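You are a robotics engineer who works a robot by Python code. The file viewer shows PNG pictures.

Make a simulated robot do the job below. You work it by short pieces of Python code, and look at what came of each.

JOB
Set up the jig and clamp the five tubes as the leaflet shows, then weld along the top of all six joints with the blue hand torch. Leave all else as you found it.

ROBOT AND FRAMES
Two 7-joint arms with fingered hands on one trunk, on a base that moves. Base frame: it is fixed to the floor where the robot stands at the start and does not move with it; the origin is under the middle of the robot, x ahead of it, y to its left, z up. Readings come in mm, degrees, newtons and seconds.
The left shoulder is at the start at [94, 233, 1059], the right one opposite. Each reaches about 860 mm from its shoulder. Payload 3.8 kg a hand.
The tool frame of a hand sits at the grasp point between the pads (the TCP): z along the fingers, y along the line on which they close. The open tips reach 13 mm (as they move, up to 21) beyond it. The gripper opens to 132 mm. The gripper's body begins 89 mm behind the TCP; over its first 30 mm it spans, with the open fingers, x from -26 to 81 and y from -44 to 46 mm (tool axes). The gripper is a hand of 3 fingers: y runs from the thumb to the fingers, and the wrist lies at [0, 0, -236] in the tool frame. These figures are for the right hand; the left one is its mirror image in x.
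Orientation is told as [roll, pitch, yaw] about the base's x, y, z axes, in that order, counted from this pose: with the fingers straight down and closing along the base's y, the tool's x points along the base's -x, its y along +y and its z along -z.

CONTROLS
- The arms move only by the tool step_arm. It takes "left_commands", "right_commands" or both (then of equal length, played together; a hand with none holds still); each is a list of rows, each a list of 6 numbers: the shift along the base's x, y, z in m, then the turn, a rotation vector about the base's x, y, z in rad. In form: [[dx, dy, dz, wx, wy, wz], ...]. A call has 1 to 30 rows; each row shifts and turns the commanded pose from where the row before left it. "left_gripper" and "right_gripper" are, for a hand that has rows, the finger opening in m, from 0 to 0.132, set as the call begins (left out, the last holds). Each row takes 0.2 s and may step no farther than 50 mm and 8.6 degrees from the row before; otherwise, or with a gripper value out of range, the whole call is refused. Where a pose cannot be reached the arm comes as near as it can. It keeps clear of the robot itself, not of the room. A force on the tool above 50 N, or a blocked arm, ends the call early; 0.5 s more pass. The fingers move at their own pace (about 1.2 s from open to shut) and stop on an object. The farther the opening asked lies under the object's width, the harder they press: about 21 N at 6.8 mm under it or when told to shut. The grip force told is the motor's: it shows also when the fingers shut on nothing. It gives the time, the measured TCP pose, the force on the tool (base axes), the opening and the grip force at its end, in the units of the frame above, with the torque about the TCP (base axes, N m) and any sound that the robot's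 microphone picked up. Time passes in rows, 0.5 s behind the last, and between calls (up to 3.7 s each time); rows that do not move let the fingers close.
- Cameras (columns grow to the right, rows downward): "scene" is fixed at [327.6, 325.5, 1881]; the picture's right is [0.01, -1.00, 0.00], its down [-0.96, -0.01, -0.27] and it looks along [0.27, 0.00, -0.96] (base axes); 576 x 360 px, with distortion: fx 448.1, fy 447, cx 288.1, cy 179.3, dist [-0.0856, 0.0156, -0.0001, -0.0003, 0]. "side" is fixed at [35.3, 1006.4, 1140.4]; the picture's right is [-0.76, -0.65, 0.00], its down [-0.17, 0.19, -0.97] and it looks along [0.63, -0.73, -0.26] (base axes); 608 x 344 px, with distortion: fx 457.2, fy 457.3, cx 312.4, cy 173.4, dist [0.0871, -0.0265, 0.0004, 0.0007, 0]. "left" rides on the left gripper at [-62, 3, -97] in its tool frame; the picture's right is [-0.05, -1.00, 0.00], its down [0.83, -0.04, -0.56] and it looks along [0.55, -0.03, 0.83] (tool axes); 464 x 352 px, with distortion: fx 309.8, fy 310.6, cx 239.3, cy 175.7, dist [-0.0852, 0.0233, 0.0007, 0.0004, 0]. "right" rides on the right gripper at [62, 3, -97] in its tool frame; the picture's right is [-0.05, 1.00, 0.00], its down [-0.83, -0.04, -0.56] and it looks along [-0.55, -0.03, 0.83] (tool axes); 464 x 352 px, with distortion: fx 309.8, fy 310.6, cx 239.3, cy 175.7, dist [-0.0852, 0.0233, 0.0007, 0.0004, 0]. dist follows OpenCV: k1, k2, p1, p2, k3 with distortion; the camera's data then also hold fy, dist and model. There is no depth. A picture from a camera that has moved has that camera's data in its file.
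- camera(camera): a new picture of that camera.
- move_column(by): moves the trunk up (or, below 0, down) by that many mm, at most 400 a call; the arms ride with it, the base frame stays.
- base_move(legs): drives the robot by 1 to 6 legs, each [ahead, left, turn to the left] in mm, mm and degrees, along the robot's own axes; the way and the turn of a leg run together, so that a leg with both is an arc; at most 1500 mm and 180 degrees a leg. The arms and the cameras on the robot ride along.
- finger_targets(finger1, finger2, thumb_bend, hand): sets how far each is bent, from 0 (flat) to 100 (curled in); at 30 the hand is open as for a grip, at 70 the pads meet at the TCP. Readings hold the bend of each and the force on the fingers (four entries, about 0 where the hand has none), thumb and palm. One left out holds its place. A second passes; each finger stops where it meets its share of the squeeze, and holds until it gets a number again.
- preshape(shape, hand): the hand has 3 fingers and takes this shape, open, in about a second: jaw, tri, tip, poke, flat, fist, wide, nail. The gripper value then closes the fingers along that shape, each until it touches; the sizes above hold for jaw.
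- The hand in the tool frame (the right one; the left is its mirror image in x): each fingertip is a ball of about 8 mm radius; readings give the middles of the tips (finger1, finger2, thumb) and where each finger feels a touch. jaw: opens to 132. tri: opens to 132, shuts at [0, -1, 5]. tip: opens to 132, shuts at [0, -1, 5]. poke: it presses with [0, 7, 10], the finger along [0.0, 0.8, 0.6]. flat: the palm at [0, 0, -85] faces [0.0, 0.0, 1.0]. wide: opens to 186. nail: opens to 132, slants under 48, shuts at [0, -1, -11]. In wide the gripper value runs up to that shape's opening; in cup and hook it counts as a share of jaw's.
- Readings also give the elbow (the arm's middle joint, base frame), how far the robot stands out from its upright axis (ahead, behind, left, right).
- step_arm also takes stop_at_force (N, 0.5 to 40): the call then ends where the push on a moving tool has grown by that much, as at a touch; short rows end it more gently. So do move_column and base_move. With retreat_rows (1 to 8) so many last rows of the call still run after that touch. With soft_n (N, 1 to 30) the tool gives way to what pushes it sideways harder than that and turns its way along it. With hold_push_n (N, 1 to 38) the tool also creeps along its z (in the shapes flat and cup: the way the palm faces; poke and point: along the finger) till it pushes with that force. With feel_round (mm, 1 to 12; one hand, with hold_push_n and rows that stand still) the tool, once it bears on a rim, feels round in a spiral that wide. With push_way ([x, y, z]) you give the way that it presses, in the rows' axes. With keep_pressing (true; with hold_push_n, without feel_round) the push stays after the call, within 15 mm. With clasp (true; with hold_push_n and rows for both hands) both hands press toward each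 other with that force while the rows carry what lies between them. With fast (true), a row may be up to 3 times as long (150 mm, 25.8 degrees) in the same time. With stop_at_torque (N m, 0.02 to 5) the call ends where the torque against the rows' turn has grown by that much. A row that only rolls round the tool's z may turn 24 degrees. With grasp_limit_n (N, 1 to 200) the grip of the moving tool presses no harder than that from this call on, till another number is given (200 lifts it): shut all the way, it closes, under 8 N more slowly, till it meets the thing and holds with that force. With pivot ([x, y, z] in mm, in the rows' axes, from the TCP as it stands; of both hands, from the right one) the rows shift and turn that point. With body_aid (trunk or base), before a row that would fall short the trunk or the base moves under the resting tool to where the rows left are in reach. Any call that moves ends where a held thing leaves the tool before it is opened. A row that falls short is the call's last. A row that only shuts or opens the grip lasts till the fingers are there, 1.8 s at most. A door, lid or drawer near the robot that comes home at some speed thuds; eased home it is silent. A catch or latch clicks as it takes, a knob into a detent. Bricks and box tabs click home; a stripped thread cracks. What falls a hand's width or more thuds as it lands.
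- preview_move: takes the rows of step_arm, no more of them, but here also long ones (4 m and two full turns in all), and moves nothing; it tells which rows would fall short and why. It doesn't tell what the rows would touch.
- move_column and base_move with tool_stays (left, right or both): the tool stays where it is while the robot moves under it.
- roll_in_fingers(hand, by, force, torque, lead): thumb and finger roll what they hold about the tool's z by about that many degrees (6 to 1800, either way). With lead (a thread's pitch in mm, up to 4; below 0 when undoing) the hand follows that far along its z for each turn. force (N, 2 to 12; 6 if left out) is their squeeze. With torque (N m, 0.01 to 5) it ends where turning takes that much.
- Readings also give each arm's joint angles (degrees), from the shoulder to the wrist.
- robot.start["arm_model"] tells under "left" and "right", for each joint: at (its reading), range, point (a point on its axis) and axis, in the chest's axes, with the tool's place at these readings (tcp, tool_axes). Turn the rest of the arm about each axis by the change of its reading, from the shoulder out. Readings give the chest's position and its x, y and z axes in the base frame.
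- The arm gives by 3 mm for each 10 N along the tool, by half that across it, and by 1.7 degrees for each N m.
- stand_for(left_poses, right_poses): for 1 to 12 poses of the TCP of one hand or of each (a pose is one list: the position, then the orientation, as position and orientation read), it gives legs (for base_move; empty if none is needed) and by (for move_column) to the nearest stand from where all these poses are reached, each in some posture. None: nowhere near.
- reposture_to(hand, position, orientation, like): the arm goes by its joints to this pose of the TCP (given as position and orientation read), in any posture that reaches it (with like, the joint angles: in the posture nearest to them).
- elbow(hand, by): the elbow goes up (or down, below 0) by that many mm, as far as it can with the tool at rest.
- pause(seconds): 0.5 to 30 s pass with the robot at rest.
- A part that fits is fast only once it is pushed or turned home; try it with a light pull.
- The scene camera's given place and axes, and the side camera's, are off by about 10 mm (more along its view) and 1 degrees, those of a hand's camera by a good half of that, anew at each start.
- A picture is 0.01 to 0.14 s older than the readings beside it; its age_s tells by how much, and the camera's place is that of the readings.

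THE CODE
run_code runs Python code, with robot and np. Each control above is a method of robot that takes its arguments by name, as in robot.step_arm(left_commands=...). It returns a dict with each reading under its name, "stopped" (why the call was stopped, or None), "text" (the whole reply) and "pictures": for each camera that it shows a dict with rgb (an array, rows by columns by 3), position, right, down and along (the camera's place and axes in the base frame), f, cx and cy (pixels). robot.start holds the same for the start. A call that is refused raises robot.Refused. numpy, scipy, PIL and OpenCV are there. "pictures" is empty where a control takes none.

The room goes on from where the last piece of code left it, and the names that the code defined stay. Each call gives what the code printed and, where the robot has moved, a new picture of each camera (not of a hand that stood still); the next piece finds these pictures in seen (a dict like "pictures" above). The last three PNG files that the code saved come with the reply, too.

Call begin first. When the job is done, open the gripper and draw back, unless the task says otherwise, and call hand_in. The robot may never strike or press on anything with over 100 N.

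Request:
begin()

```text
The code runs in /workdir/runs/start0.
time_s: 0.0
left_position: [505.5, 200.9, 1055.8]
left_orientation: [-0.1, 0.0, 0.0]
left_force: [0.2, 0.2, -0.3]
left_moment: [0.02, 0.0, 0.02]
left_finger_gap: 132.2
left_finger_force: 0.1
left_shape: jaw
left_bend: [30.0, 30.0, 30.0]
left_finger forces: [0.0, 0.0, 0.1, 0.0, 0.0, 0.1]
left_fingertips: [[-11.4, 74.2, 5.2], [11.6, 74.3, 4.2], [0.0, -74.9, 4.4]]
left_joint angles: [126.4, 68.0, -58.3, 91.9, -71.9, 115.2, -31.1]
left_elbow: [341.4, 411.6, 1155.8]
right_position: [348.4, -131.1, 1038.0]
right_orientation: [-0.1, 0.0, -0.2]
right_force: [-0.6, 0.2, 0.3]
right_moment: [0.02, 0.01, 0.0]
right_finger_gap: 131.5
right_finger_force: 0.0
right_shape: jaw
right_bend: [30.0, 30.0, 30.0]
right_finger forces: [0.0, 0.0, 0.1, 0.0, 0.0, 0.0]
right_fingertips: [[12.4, 74.5, 5.4], [-11.7, 74.4, 4.9], [0.1, -74.5, 3.1]]
right_joint angles: [125.5, 66.0, -47.6, 123.1, 123.9, -109.9, 5.3]
right_elbow: [348.6, -410.0, 1156.6]
trunk travel left (down, up): [-350.0, 132.0]
robot x, y, heading: [-3.9, 2.6, -0.2]
stands out: [592.0, 280.0, 487.0, 480.0]
chest position: [46.2, -0.8, 1048.7]
chest axes: [[0.874, 0.0, -0.4859], [0.0, 1.0, 0.0], [0.4859, 0.0, 0.874]]
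at 0 s; pictures: scene, right, left, side
```

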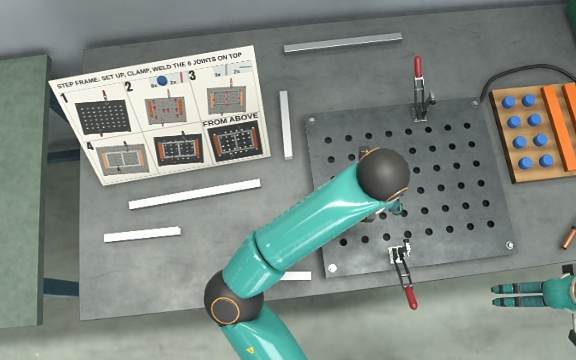

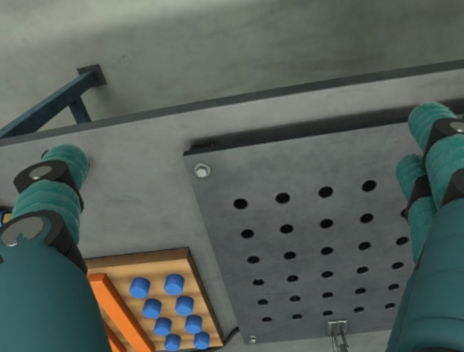

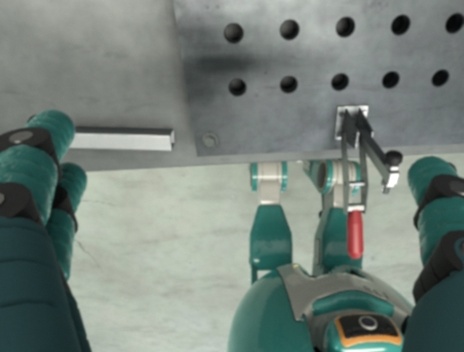

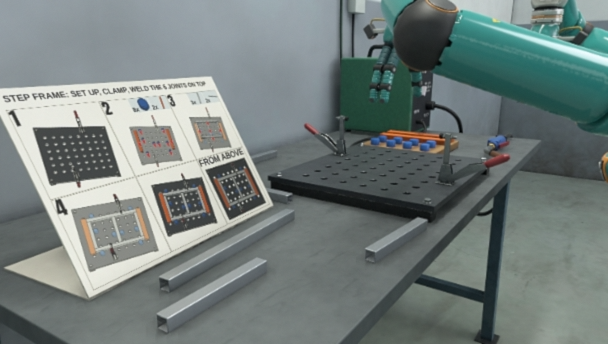

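```python
import numpy as np, cv2, os
from PIL import Image
print(robot.start.keys())
P=robot.start['pictures']
for k,v in P.items():
    print(k,{a:(b if a!='rgb' else b.shape) for a,b in v.items()})
def save(img,name,scale=1,box=None):
    if box is not None:
        x0,y0,x1,y1=box
        img=img[y0:y1,x0:x1]
    im=cv2.resize(img,None,fx=scale,fy=scale,interpolation=cv2.INTER_CUBIC)
    Image.fromarray(im).save(name)
save(P['scene']['rgb'],'a.png',5,(40,35,280,195))
save(P['side']['rgb'],'b.png',4,(0,65,290,310))
save(P['scene']['rgb'],'c.png',2.5)
print(robot.start['arm_model'])
print(os.getcwd())
```

```text
dict_keys(['stopped', 'text', 'time_s', 'left_position', 'left_orientation', 'left_force', 'left_moment', 'left_finger_gap', 'left_finger_force', 'left_shape', 'left_bend', 'left_finger forces', 'left_fingertips', 'left_joint angles', 'left_elbow', 'right_position', 'right_orientation', 'right_force', 'right_moment', 'right_finger_gap', 'right_finger_force', 'right_shape', 'right_bend', 'right_finger forces', 'right_fingertips', 'right_joint angles', 'right_elbow', 'trunk travel left (down, up)', 'robot x, y, heading', 'stands out', 'chest position', 'chest axes', 'pictures', 'arm_model'])
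scene {'position': array([ 327.6,  325.5, 1881. ]), 'right': array([ 0.01  , -0.9999,  0.    ]), 'down': array([-0.9629, -0.0096, -0.2697]), 'along': array([ 0.2697,  0.0027, -0.9629]), 'f': 448.1, 'cx': 288.1, 'cy': 179.3, 'fy': 447.0, 'dist': array([-0.0856,  0.0156, -0.0001, -0.0003,  0.    ]), 'model': 'radial', 'age_s': 0.032, 'rgb': (360, 576, 3)}
right {'position': array([ 287.8, -129. , 1134.8]), 'right': array([5.350e-02, 9.986e-01, 7.000e-04]), 'down': array([ 0.8304, -0.0449,  0.5555]), 'along': array([ 0.5547, -0.0292, -0.8316]), 'f': 309.8, 'cx': 239.3, 'cy': 175.7, 'fy': 310.6, 'dist': array([-0.0852,  0.0233,  0.0007,  0.0004,  0.    ]), 'model': 'radial', 'age_s': 0.045, 'rgb': (352, 464, 3)}
left {'position': array([ 567.7,  205.6, 1153. ]), 'right': array([ 5.230e-02, -9.986e-01,  5.000e-04]), 'down': array([-0.8305, -0.0431,  0.5553]), 'along': array([-0.5545, -0.0294, -0.8317]), 'f': 309.8, 'cx': 239.3, 'cy': 175.7, 'fy': 310.6, 'dist': array([-0.0852,  0.0233,  0.0007,  0.0004,  0.    ]), 'model': 'radial', 'age_s': 0.025, 'rgb': (352, 464, 3)}
side {'position': array([  35.3, 1006.4, 1140.4]), 'right': array([-0.7585, -0.6517,  0.    ]), 'down': array([-0.1672,  0.1947, -0.9665]), 'along': array([ 0.6298, -0.7331, -0.2566]), 'f': 457.2, 'cx': 312.4, 'cy': 173.4, 'fy': 457.3, 'dist': array([ 0.0871, -0.0265,  0.0004,  0.0007,  0.    ]), 'model': 'radial', 'age_s': 0.04, 'rgb': (344, 608, 3)}
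{'left': {'at': [126.4, 67.97, -58.29, 91.9, -71.94, 115.16, -31.06], 'range': [[-66.0, 170.0], [-23.0, 147.0], [-147.0, 147.0], [2.0, 144.0], [-164.0, 164.0], [-115.0, 115.0], [-172.0, 172.0]], 'point': [[20.0, 173.9, 0.0], [36.4, 233.3, 31.1], [85.6, 294.2, 87.9], [207.0, 413.9, 238.7], [241.4, 357.9, 313.8], [282.2, 201.1, 435.0], [309.0, 201.1, 386.9]], 'axis': [[0.0, -0.9553, -0.2955], [-0.5934, -0.2379, 0.7689], [-0.5089, -0.6293, -0.5874], [0.8326, -0.1865, -0.5215], [-0.2017, 0.7749, -0.5991], [0.7486, 0.5164, 0.4159], [-0.486, 0.0005, 0.874]], 'slides': [False, False, False, False, False, False, False], 'tcp': [397.1, 201.0, 228.4], 'tool_axes': [[-0.874, -0.0005, -0.486], [-0.0002, 1.0, -0.0007], [0.486, -0.0005, -0.874]]}, 'right': {'at': [125.48, 66.03, -47.63, 123.05, 123.86, -109.94, 5.29], 'range': [[-66.0, 170.0], [-23.0, 147.0], [-147.0, 147.0], [2.0, 144.0], [-164.0, 164.0], [-115.0, 115.0], [-172.0, 172.0]], 'point': [[20.0, -173.9, 0.0], [36.6, -233.4, 30.8], [88.5, -292.0, 87.6], [211.3, -407.5, 240.6], [202.6, -321.8, 290.7], [154.0, -132.4, 342.7], [180.7, -132.3, 294.7]], 'axis': [[0.0, -0.9553, 0.2955], [0.5804, -0.2407, -0.778], [0.536, -0.6064, 0.5874], [-0.8419, -0.333, 0.4245], [-0.2405, 0.936, 0.2571], [0.8702, 0.0906, 0.4844], [0.4863, 0.0007, -0.8738]], 'slides': [False, False, False, False, False, False, False], 'tcp': [268.9, -132.2, 136.2], 'tool_axes': [[-0.8738, 0.0016, -0.4863], [0.0011, 1.0, 0.0014], [0.4863, 0.0007, -0.8738]]}}
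/workdir/runs/start0
at 0 s; pictures: a.png, b.png, c.png
```

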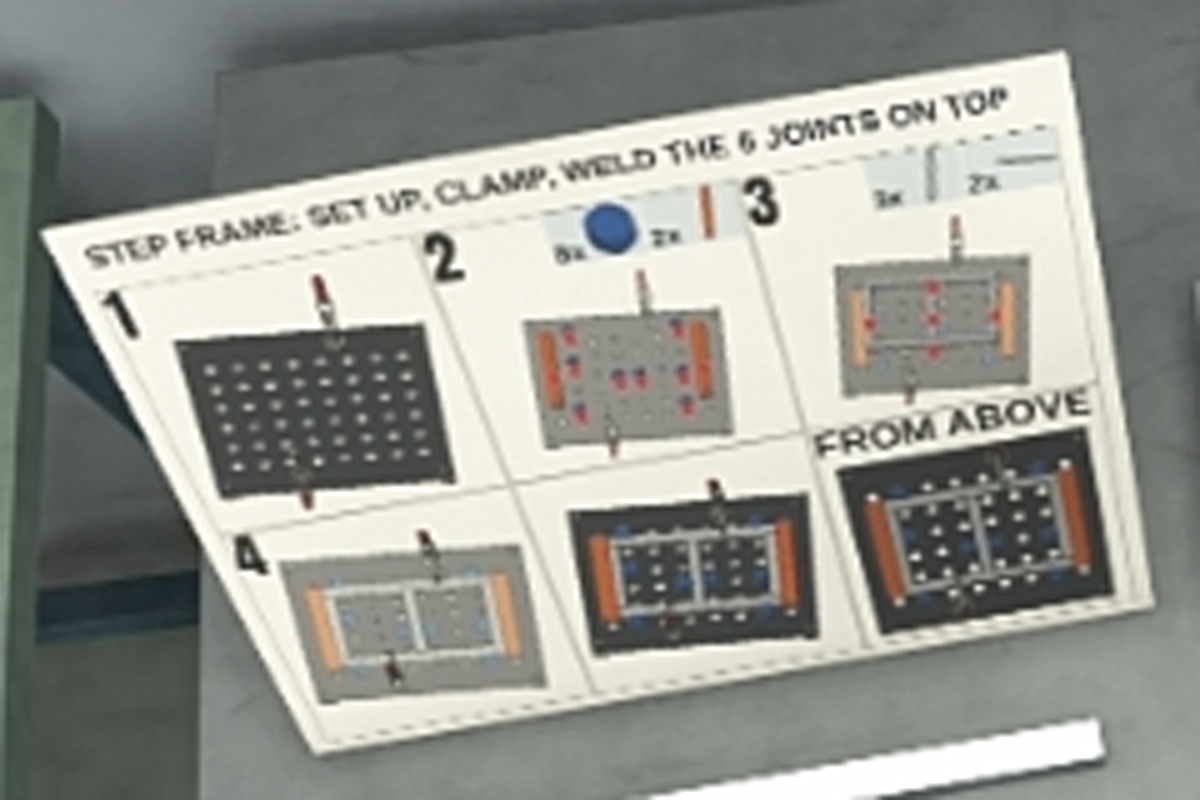

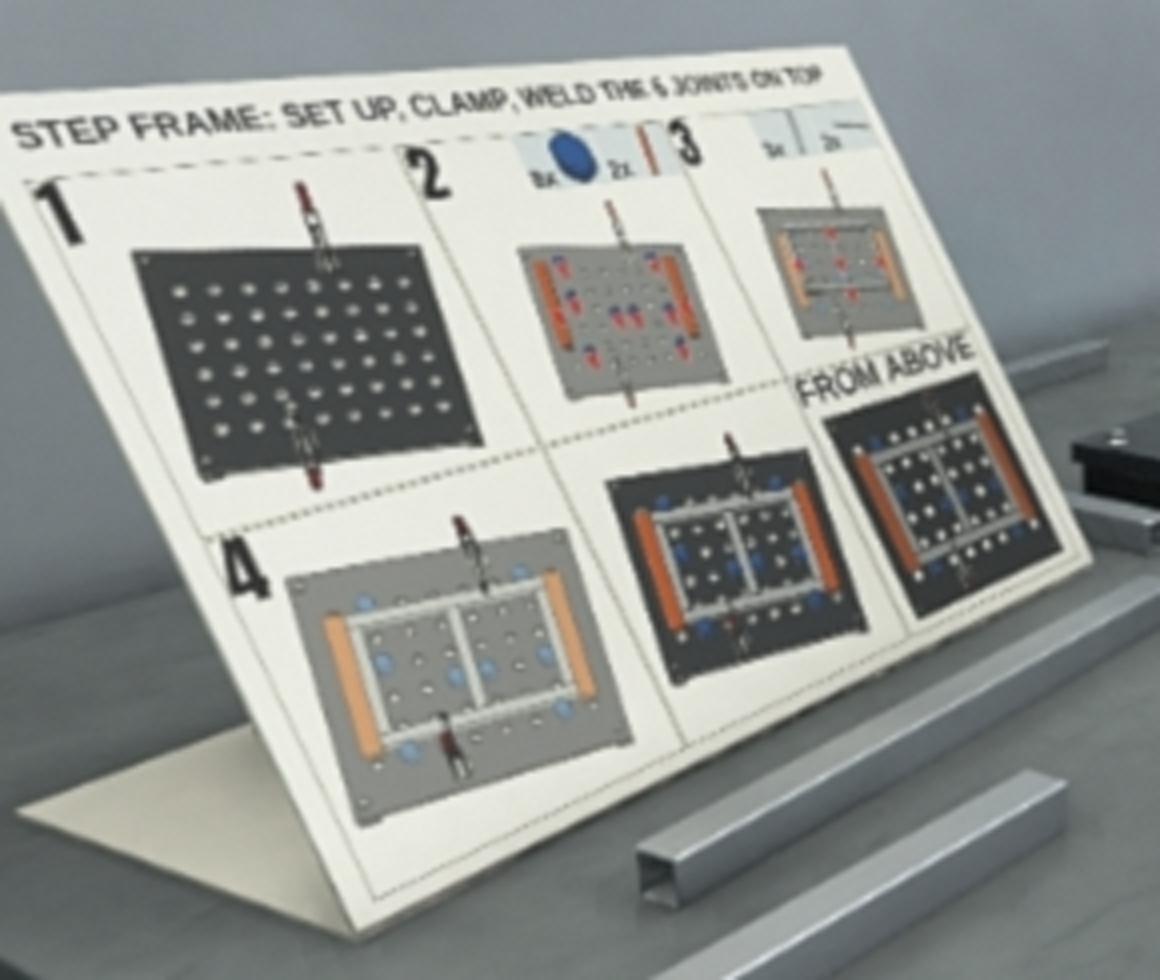

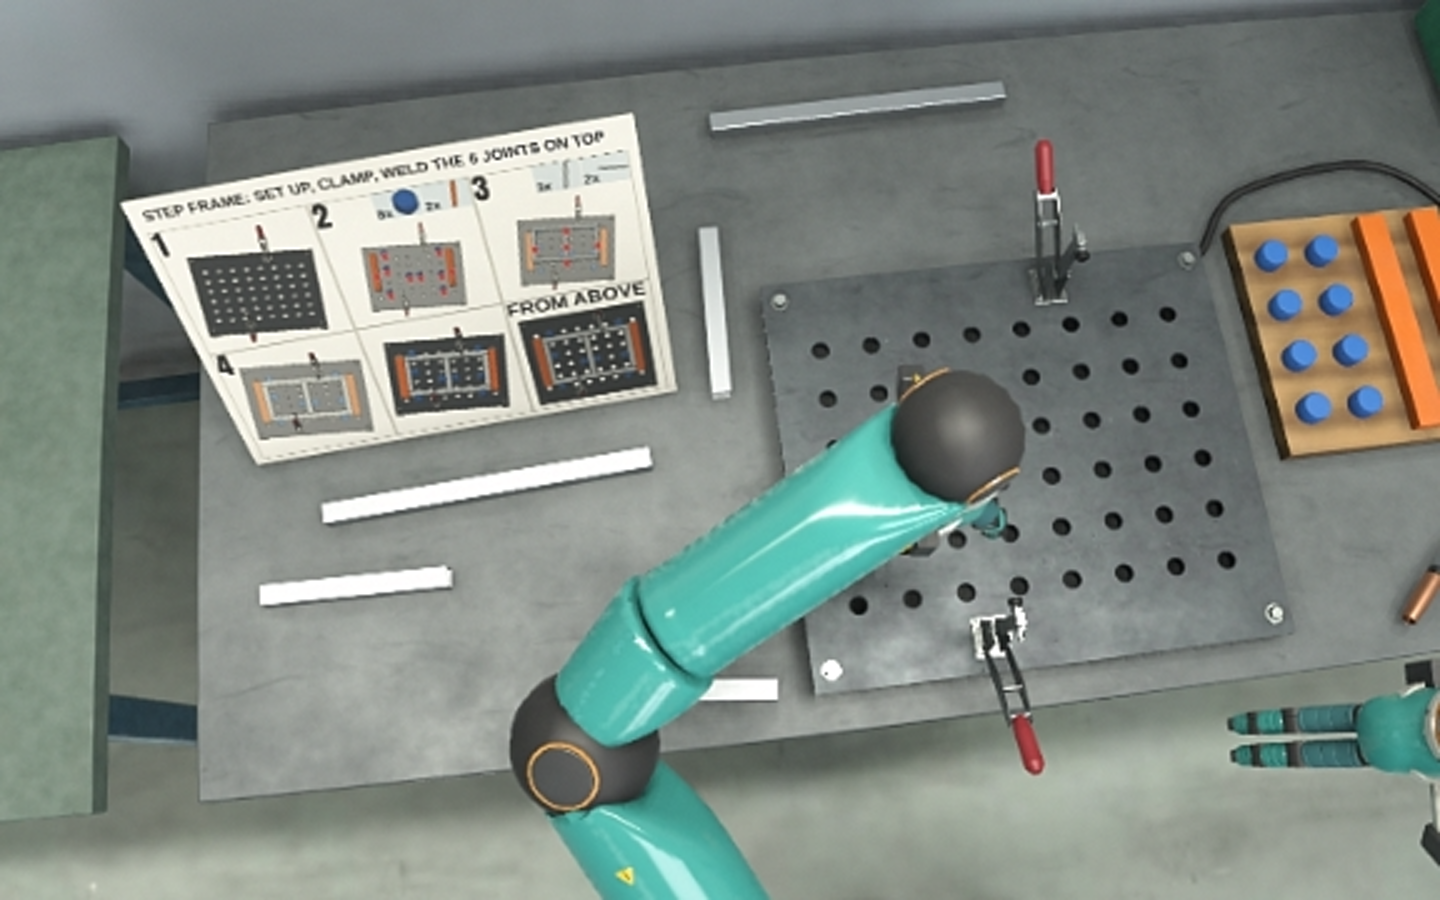

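```python
from scipy.spatial.transform import Rotation as Rot
from scipy.optimize import least_squares
np.set_printoptions(precision=2,suppress=True,linewidth=150)
R0=np.diag([-1.,1.,-1.])
def RofO(o): return Rot.from_euler('xyz',o,degrees=True).as_matrix()@R0
def OofR(R): return Rot.from_matrix(R@R0.T).as_euler('xyz',degrees=True)
def Kof(c): return np.array([[c['f'],0,c['cx']],[0,c.get('fy',c['f']),c['cy']],[0,0,1.]])
def Rc(c):
    M=np.array([c['right'],c['down'],c['along']],float)
    u,s,vt=np.linalg.svd(M); return u@vt
def ray(c,uv):
    uv=np.array(uv,float).reshape(-1,1,2)
    n=cv2.undistortPointsIter(uv,Kof(c),np.array(c['dist'],float),None,None,(3,50,1e-9)).reshape(-1,2)
    d=np.c_[n,np.ones(len(n))]@Rc(c)
    return d/np.linalg.norm(d,axis=1,keepdims=True)
def onz(c,uv,z):
    d=ray(c,uv); p=np.array(c['position'],float)
    t=(z-p[2])/d[:,2]
    r=p+d*t[:,None]
    return r[0] if np.ndim(uv)==1 else r
def proj(c,X):
    X=np.array(X,float); one=X.ndim==1
    Y=(X.reshape(-1,3)-np.array(c['position']))@Rc(c).T
    x=Y[:,0]/Y[:,2]; y=Y[:,1]/Y[:,2]
    k1,k2,p1,p2,k3=c['dist']; r2=x*x+y*y
    f=1+k1*r2+k2*r2*r2+k3*r2**3
    xd=x*f+2*p1*x*y+p2*(r2+2*x*x); yd=y*f+p1*(r2+2*y*y)+2*p2*x*y
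    o=np.c_[c['f']*xd+c['cx'],c.get('fy',c['f'])*yd+c['cy']]
    return o[0] if one else o
def tri(obs):
    A=np.zeros((3,3));b=np.zeros(3)
    for c,uv in obs:
        d=ray(c,uv)[0];M=np.eye(3)-np.outer(d,d);A+=M;b+=M@np.array(c['position'])
    X=np.linalg.solve(A,b)
    return X,[np.round(proj(c,X)-np.array(uv),1) for c,uv in obs]
S,D,L,Rr=P['scene'],P['side'],P['left'],P['right']
print('bolt near left',tri([(S,(332.4,268)),(L,(211,141)),(D,(428,199))]))
print('bolt near right',tri([(S,(510,245)),(Rr,(202,171))]))
print('bolt far right',tri([(S,(475,103.5)),(Rr,(252,339))]))
print('bolt far left',tri([(S,(311.6,120.4)),(D,(280,174))]))
print('leaf bl',tri([(S,(103.5,185.5)),(D,(89,299))]))
print('leaf br',tri([(S,(270.5,156.5)),(D,(273,206))]))
print('leaf tr',tri([(S,(253,45.5)),(D,(211.5,76.5))]))
print('tube',tri([(S,(104,238)),(D,(162,318))]))
print('tube',tri([(S,(129,205)),(D,(165,279))]))
save(P['right']['rgb'],'a.png',2.5)
save(P['left']['rgb'],'b.png',2.5)
save(P['side']['rgb'],'c.png',5,(260,80,540,270))
```

```text
bolt near left (array([412.05, 227.06, 864.75]), [array([-0. , -2.6]), array([0.1, 4.5]), array([0.6, 1.5])])
bolt near right (array([ 455.86, -177.86,  875.39]), [array([-1.3,  0.8]), array([-2.5,  2.4])])
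bolt far right (array([ 817.15, -139.09,  856.62]), [array([-1.9,  0.8]), array([-2.2,  1.8])])
bolt far left (array([763.84, 272.91, 864.88]), [array([-0.3, -0.3]), array([0.4, 0.1])])
leaf bl (array([602.39, 783.75, 830.44]), [array([-0.5, -0.4]), array([1.2, 0.3])])
leaf br (array([682.5 , 374.36, 830.3 ]), [array([-0.7, -0.9]), array([1.4, 0.4])])
leaf tr (array([ 830.58,  401.84, 1089.17]), [array([-0.2, -0.2]), array([0.3, 0.1])])
tube (array([470.7 , 760.99, 844.69]), [array([-0.4, -0.4]), array([1.2, 0.3])])
tube (array([550.51, 708.24, 845.  ]), [array([-0.2, -0.2]), array([0.5, 0.1])])
at 0 s; pictures: a.png, b.png, c.png
```

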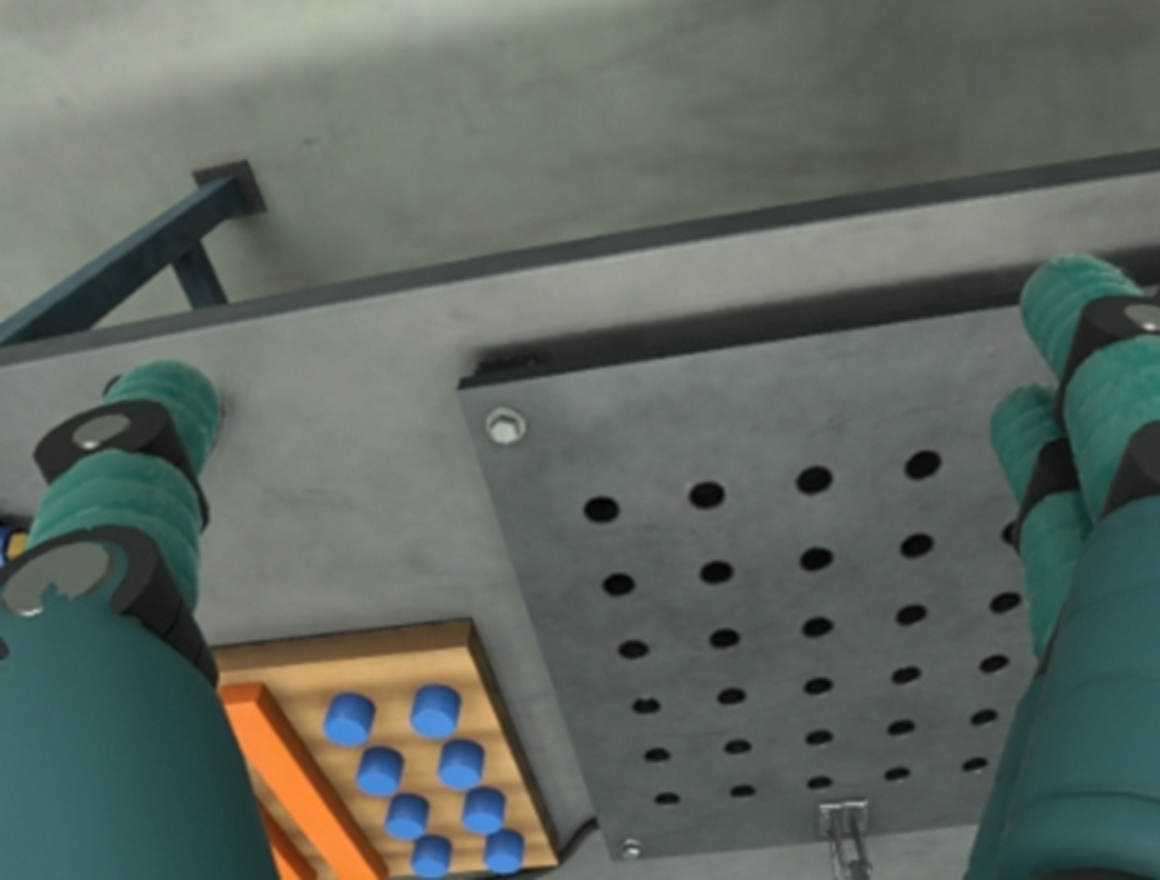

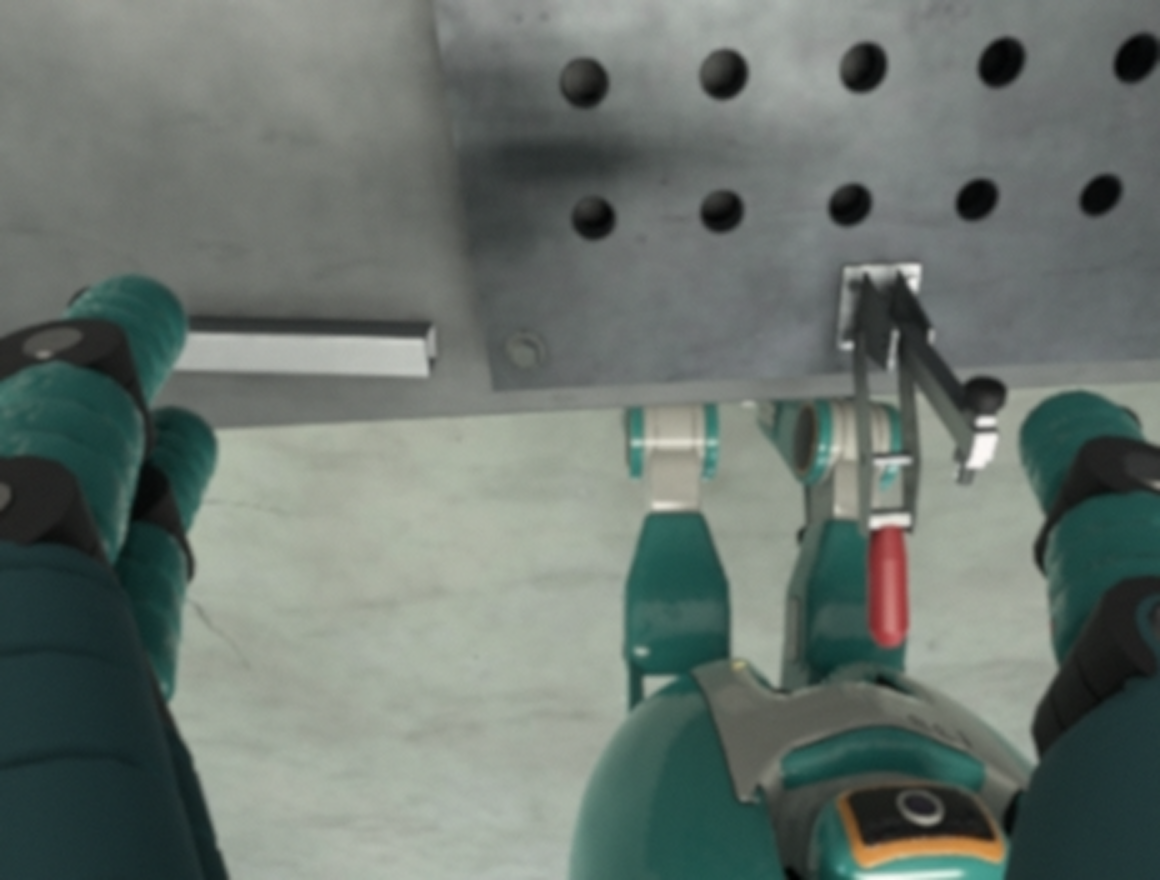

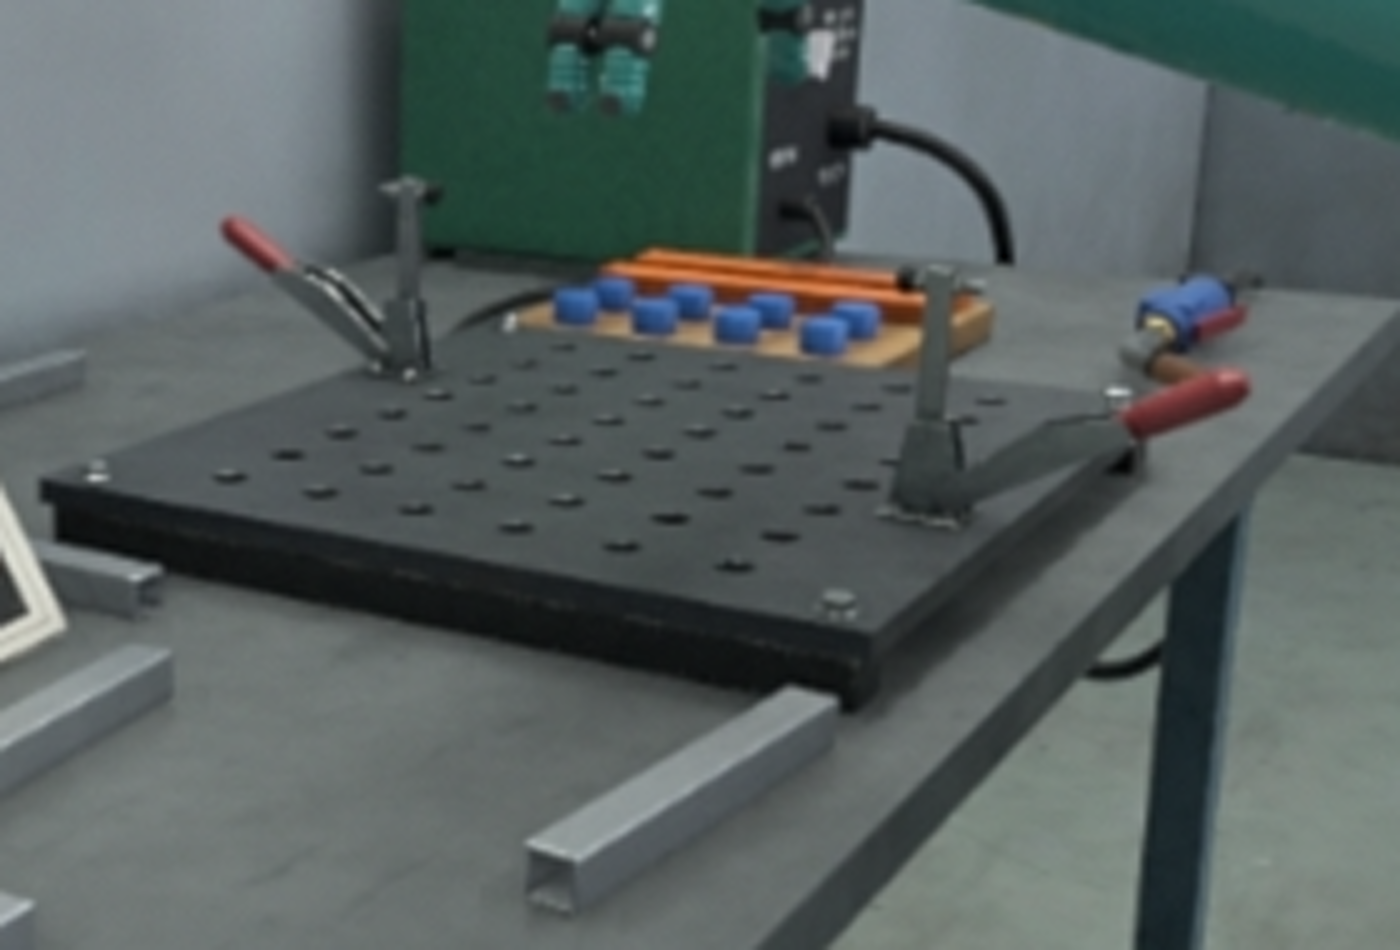

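```python
last=dict(robot.start)
def upd(r):
    global last
    for k,v in r.items(): last[k]=v
    return r
def pose(h): return np.array(last[h+'_position'],float),RofO(last[h+'_orientation'])
def mkrows(p0,Ra,p1,Rb,step=40,astep=7.5,n=None):
    dp=(np.array(p1,float)-p0); rv=Rot.from_matrix(Rb@Ra.T).as_rotvec()
    if n is None: n=max(1,int(np.ceil(max(np.linalg.norm(dp)/step,np.degrees(np.linalg.norm(rv))/astep))))
    return [list(np.r_[dp/1000/n,rv/n]) for i in range(n)]
def asR(o,h):
    if o is None: return pose(h)[1]
    o=np.array(o,float)
    return o if o.shape==(3,3) else RofO(o)
def brief(h,r=None):
    r=r or last
    print(h,'p',r[h+'_position'],'o',r[h+'_orientation'],'F',r[h+'_force'],'M',r[h+'_moment'],'gap',r[h+'_finger_gap'],'gf',r[h+'_finger_force'],'stop',r.get('stopped'),'t',r['time_s'])
def prev(h,p,o=None):
    p0,Ra=pose(h); rows=mkrows(p0,Ra,p,asR(o,h),step=60,astep=12)
    r=robot.preview_move(**{h+'_commands':rows}); print(r['text']); return r
def goto(h,p,o=None,step=40,astep=7.5,grip=None,quiet=False,**kw):
    p0,Ra=pose(h); rows=mkrows(p0,Ra,p,asR(o,h),step,astep)
    for i in range(0,len(rows),30):
        a={h+'_commands':rows[i:i+30]}
        if grip is not None: a[h+'_gripper']=grip/1000
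        r=upd(robot.step_arm(**a,**kw))
        if r['stopped']: break
    if not quiet: brief(h,r)
    return r
CAM={'left':(np.array([-62,3,-97.]),None),'right':(np.array([62,3,-97.]),None)}
for h in ('left','right'):
    p0,Ra=pose(h); c=P[h]
    CAM[h]=(Ra.T@(np.array(c['position'])-p0), Rc(c)@Ra)
print(CAM)
def lookpose(h,target,dirv,dist,downhint):
    a=np.array(dirv,float);a/=np.linalg.norm(a)
    d=np.array(downhint,float);d-=a*(d@a);d/=np.linalg.norm(d)
    r=np.cross(d,a); M=np.array([r,d,a])
    R=M.T@CAM[h][1]
    cp=np.array(target)-a*dist
    return cp-R@CAM[h][0],R
bl=np.array([602.4,783.7,830]);br=np.array([682.5,374.4,830]);tr=np.array([830.6,401.8,1089])
lu=br-bl;lv=tr-br;ln=np.cross(lu,lv);ln/=np.linalg.norm(ln);print(ln)
p,R=lookpose('left',bl+lu*.5+lv*.55,-ln,300,-lv);print(p,OofR(R))
r=prev('left',p,R)
```

```text
{'left': (array([-62.2 ,   4.53, -97.21]), array([[-0.05, -1.  ,  0.  ],
       [ 0.83, -0.04, -0.56],
       [ 0.55, -0.03,  0.83]])), 'right': (array([ 60.61,   1.72, -96.8 ]), array([[-0.05,  1.  , -0.  ],
       [-0.83, -0.04, -0.56],
       [-0.55, -0.03,  0.83]]))}
[-0.85 -0.17  0.5 ]
[ 568.66  562.31 1067.03] [ 137.5   -85.19 -126.56]
left hand would fall short: row 8 (row 8: joint 1, 5 at its end (1 is at the shoulder); short by 10.0 mm and 3.0 degrees; another posture of the arm reaches the last pose; with body_aid the robot looks for a place from which the rows are in reach)
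left fingertips at the last pose, as now bent (base frame): [[558.0, 635.0, 1083.0], [559.0, 637.0, 1059.0], [586.0, 490.0, 1063.0]]
at 0 s; pictures: scene, side
```

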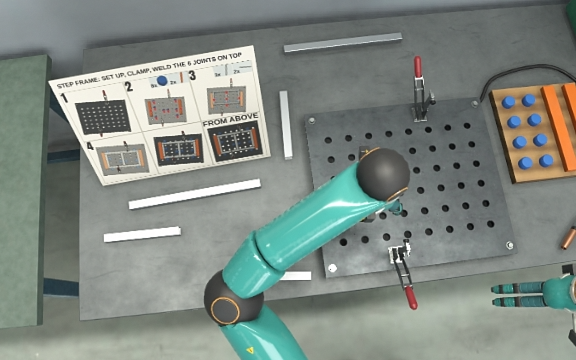

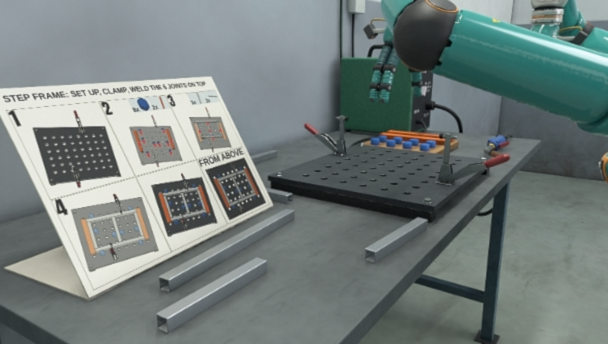

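```python
AM=robot.start['arm_model']
def fk_chest(h,q):
    m=AM[h]; T=np.eye(4); pts=[]
    for i in range(7):
        ax=np.array(m['axis'][i]);ax=ax/np.linalg.norm(ax);pt=np.array(m['point'][i])
        pts.append(T[:3,:3]@pt+T[:3,3])
        Ri=Rot.from_rotvec(ax*np.radians(q[i]-m['at'][i])).as_matrix()
        Ti=np.eye(4);Ti[:3,:3]=Ri;Ti[:3,3]=pt-Ri@pt
        T=T@Ti
    return T[:3,:3]@np.array(m['tcp'])+T[:3,3],T[:3,:3]@np.array(m['tool_axes']).T,np.array(pts)
def chest(): return np.array(last['chest position']),np.array(last['chest axes']).T
def fk(h,q,ch=None):
    c,C=ch or chest(); p,R,pts=fk_chest(h,q)
    return c+C@p,C@R,c+pts@C.T
print(fk('left',last['left_joint angles']))
def ik(h,p,R,q0=None,ch=None,w=0.02):
    rg=np.array(AM[h]['range']);mid=rg.mean(1);half=(rg[:,1]-rg[:,0])/2
    q0=np.clip(np.array(q0 if q0 is not None else last[h+'_joint angles'],float),rg[:,0]+.1,rg[:,1]-.1)
    def f(q):
        a,b,_=fk(h,q,ch)
        return np.r_[a-p,Rot.from_matrix(b@R.T).as_rotvec()*300,2*((q-mid)/half)**4]
    s=least_squares(f,q0,bounds=(rg[:,0],rg[:,1]),max_nfev=60)
    e=np.linalg.norm(s.fun[:6]);mg=np.min(np.minimum(s.x-rg[:,0],rg[:,1]-s.x))
    return s.x,e,mg,fk(h,s.x,ch)[2][3]
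for tgt,dv in [(bl+lu*.5+lv*.5,[0.7,0.14,-0.7]),(bl+lu*.5+lv*.5,[0.75,0.3,-0.6])]:
    p,R=lookpose('left',tgt,dv,320,-lv);print(p,OofR(R),ik('left',p,R))
    r=prev('left',p,R)
```

```text
(array([ 504.05,  200.49, 1055.38]), array([[-1., -0., -0.],
       [-0.,  1., -0.],
       [ 0., -0., -1.]]), array([[  63.68,  173.1 , 1038.98],
       [  93.13,  232.5 , 1058.19],
       [ 163.69,  293.44, 1083.94],
       [ 343.  ,  413.23, 1156.76],
       [ 409.59,  357.27, 1205.68],
       [ 504.22,  200.51, 1291.77],
       [ 504.23,  200.53, 1236.71]]))
[ 575.02  563.01 1104.2 ] [ 16.89 -78.8   -6.2 ] (array([ 122.54,  128.52,  -90.55,  112.78, -135.03,   24.5 ,  -31.68]), np.float64(0.025085361210128075), np.float64(18.475872338546452), array([  49.37,  544.36, 1133.28]))
every row is in reach
left fingertips at the last pose, as now bent (base frame): [[568.0, 636.0, 1119.0], [563.0, 637.0, 1096.0], [591.0, 490.0, 1099.0]]
[ 565.73  530.72 1083.04] [ 68.24 -81.85 -49.88] (array([ 170.  ,  134.9 , -131.86,  124.32, -164.  ,   45.34,  -27.04]), np.float64(1.7484541492495767), np.float64(5.684341886080801e-13), array([  63.95,  551.57, 1038.79]))
every row is in reach
left fingertips at the last pose, as now bent (base frame): [[548.0, 601.0, 1104.0], [545.0, 603.0, 1081.0], [592.0, 461.0, 1073.0]]
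at 0 s; pictures: scene, side
```

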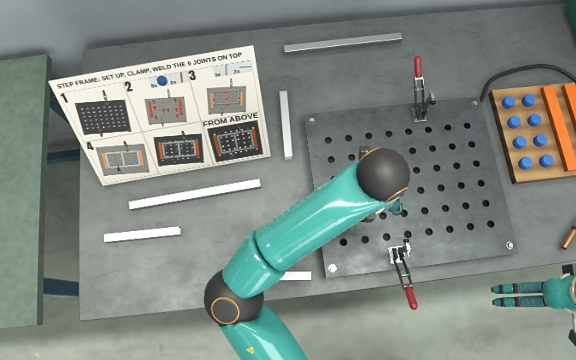

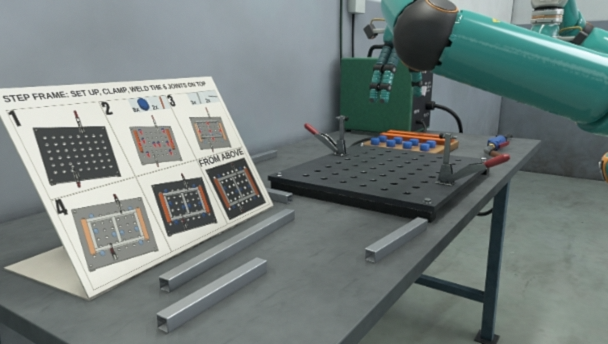

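```python
p,R=lookpose('left',bl+lu*.5+lv*.5,[0.7,0.14,-0.7],320,-lv)
r=goto('left',p,R)
print(r['text'])
save(r['pictures']['left']['rgb'],'a.png',3)
```

```text
left p [575.0, 561.9, 1102.1] o [16.8, -78.9, -6.2] F [-0.4, 0.4, -0.3] M [0.03, -0.01, -0.02] gap 132.2 gf 0.1 stop None t 2.7
time_s: 2.7
left_position: [575.0, 561.9, 1102.1]
left_orientation: [16.8, -78.9, -6.2]
left_force: [-0.4, 0.4, -0.3]
left_moment: [0.03, -0.01, -0.02]
left_finger_gap: 132.2
left_finger_force: 0.1
left_shape: jaw
left_bend: [30.0, 30.0, 30.0]
left_finger forces: [0.1, 0.0, 0.0, 0.1, 0.0, 0.0]
left_fingertips: [[-11.4, 74.2, 5.2], [11.6, 74.3, 4.2], [0.0, -74.9, 4.4]]
left_joint angles: [118.4, 128.8, -87.9, 113.3, -137.2, 23.6, -28.3]
left_elbow: [47.0, 541.7, 1142.0]
right_position: [348.5, -131.0, 1037.7]
right_orientation: [-0.1, 0.0, -0.2]
right_force: [0.3, -0.3, 0.9]
right_moment: [-0.03, 0.01, -0.01]
right_finger_gap: 131.5
right_finger_force: 0.2
right_shape: jaw
right_bend: [30.0, 30.0, 30.0]
right_finger forces: [0.0, 0.0, 0.0, 0.0, 0.1, 0.0]
right_fingertips: [[12.4, 74.5, 5.4], [-11.7, 74.4, 4.9], [0.1, -74.5, 3.1]]
right_joint angles: [125.3, 66.1, -47.7, 123.2, 123.7, -109.8, 5.2]
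right_elbow: [348.6, -410.0, 1156.6]
left joints allow a turn about the tool's z of: [180.0, -220.0]
trunk travel left (down, up): [-350.0, 132.0]
robot x, y, heading: [-3.9, 2.6, -0.2]
stands out: [602.0, 280.0, 647.0, 480.0]
chest position: [46.3, 0.2, 1050.7]
chest axes: [[0.8746, 0.0, -0.4848], [0.0, 1.0, -0.0001], [0.4848, 0.0, 0.8746]]
Traceback (most recent call last):
  File "code5", line 5, in <module>
    save(r['pictures']['left']['rgb'],'a.png',3)
         ~~~~~~~~~~~~~^^^^^^^^
KeyError: 'left'
at 3 s; pictures: scene, left, side
```

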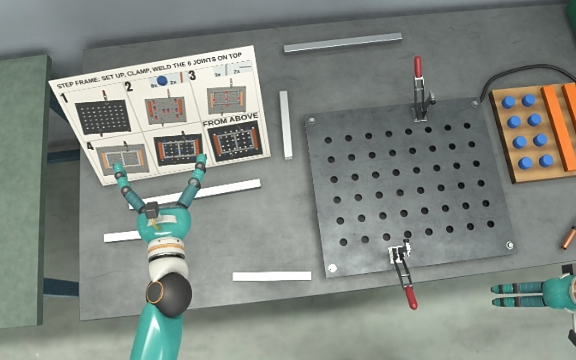

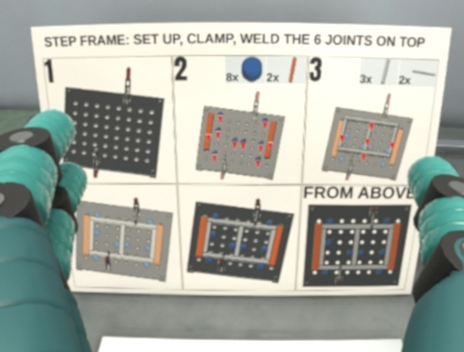

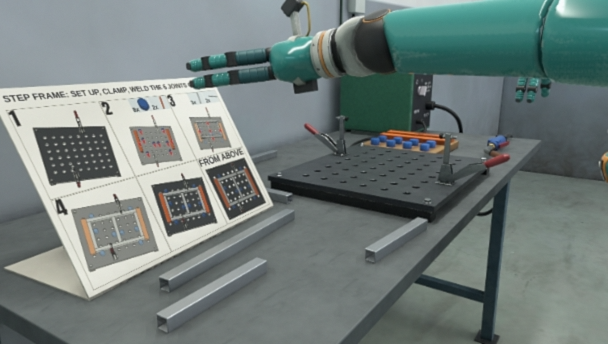

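```python
def cam(n):
    r=robot.camera(camera=n); return r['pictures'][n]
c0=cam('left')
def onplane(c,uv,p0,n):
    d=ray(c,uv)[0];p=np.array(c['position']);return p+d*((p0-p)@n)/(d@n)
T={k:onplane(c0,uv,bl,ln) for k,uv in dict(above=(355,240),p2=(243,130),p3=(372,130),p4=(122,238),p5=(240,238)).items()}
print(T)
def tipclear(p,R):
    tips=np.array([[12,74,5],[-12,74,5],[0,-75,4]])@R.T+p
    return ((tips-bl)@ln).min()-8, tips[:,2].min()
LP={}
for k,t in T.items():
    p,R=lookpose('left',t,[0.72,0.14,-0.66],185,-lv); LP[k]=(p,R)
    print(k,p,tipclear(p,R),ik('left',p,R)[1:])
```

```text
{'above': array([704.58, 458.69, 895.11]), 'p2': array([740.28, 591.33, 999.17]), 'p3': array([765.3 , 463.62, 999.21]), 'p4': array([656.96, 711.35, 898.18]), 'p5': array([682.1 , 583.56, 898.4 ])}
above [655.5  447.71 943.19] (np.float64(51.73072569994929), np.float64(934.6797577440308)) (np.float64(0.038170586680469444), np.float64(0.5637969288829368), array([220.86, 345.83, 767.08]))
p2 [ 691.2   580.36 1047.25] (np.float64(51.73072569994943), np.float64(1038.7430551026491)) (np.float64(0.043019667170225435), np.float64(27.35465890547229), array([181.04, 542.28, 977.05]))
p3 [ 716.21  452.64 1047.29] (np.float64(51.73072569994933), np.float64(1038.7804709539903)) (np.float64(0.10040500593071244), np.float64(6.305430351467379), array([ 224.17,  529.35, 1002.41]))
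p4 [607.87 700.37 946.25] (np.float64(51.73072569994928), np.float64(937.7482027895597)) (np.float64(0.003213098009776218), np.float64(35.43531676559681), array([ 141.9 ,  546.32, 1127.01]))
p5 [633.01 572.58 946.48] (np.float64(51.730725699949396), np.float64(937.9723701625481)) (np.float64(43.635906853296625), np.float64(2.842170943040401e-14), array([  88.16,  554.97, 1070.06]))
at 3 s; pictures: none, as the robot has not moved
```

```python
pics={}
for k,f in (('p2','a.png'),('p3','b.png')):
    goto('left',*LP[k]); print(last['left_elbow']); pics[k]=cam('left'); save(pics[k]['rgb'],f,4,(90,30,400,290))
p,R=lookpose('left',T['above']+lv*0.08,[0.66,0.14,-0.72],190,-lv);print(p,tipclear(p,R))
goto('left',p,R); print(last['left_elbow']); pics['above']=cam('left'); save(pics['above']['rgb'],'c.png',5,(110,90,370,310))
```

```text
left p [690.3, 582.3, 1049.6] o [19.4, -80.9, -8.7] F [0.5, -0.4, -0.8] M [-0.04, 0.01, 0.0] gap 132.2 gf 0.0 stop None t 5.0
[162.9, 544.1, 1123.9]
left p [715.4, 450.2, 1046.7] o [23.3, -81.3, -12.5] F [0.1, 1.2, -1.0] M [0.01, -0.01, 0.01] gap 132.2 gf 0.1 stop None t 6.3
[216.1, 530.6, 1101.4]
[668.37 449.23 971.65] (np.float64(56.24737619580172), np.float64(963.2831112263373))
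left p [669.0, 450.0, 971.0] o [14.0, -76.6, -3.1] F [-1.2, 0.4, 0.0] M [0.01, 0.04, -0.01] gap 132.2 gf 0.0 stop None t 7.7
[180.6, 550.5, 1050.1]
at 8 s; pictures: scene, left, side, a.png, b.png, c.png
```

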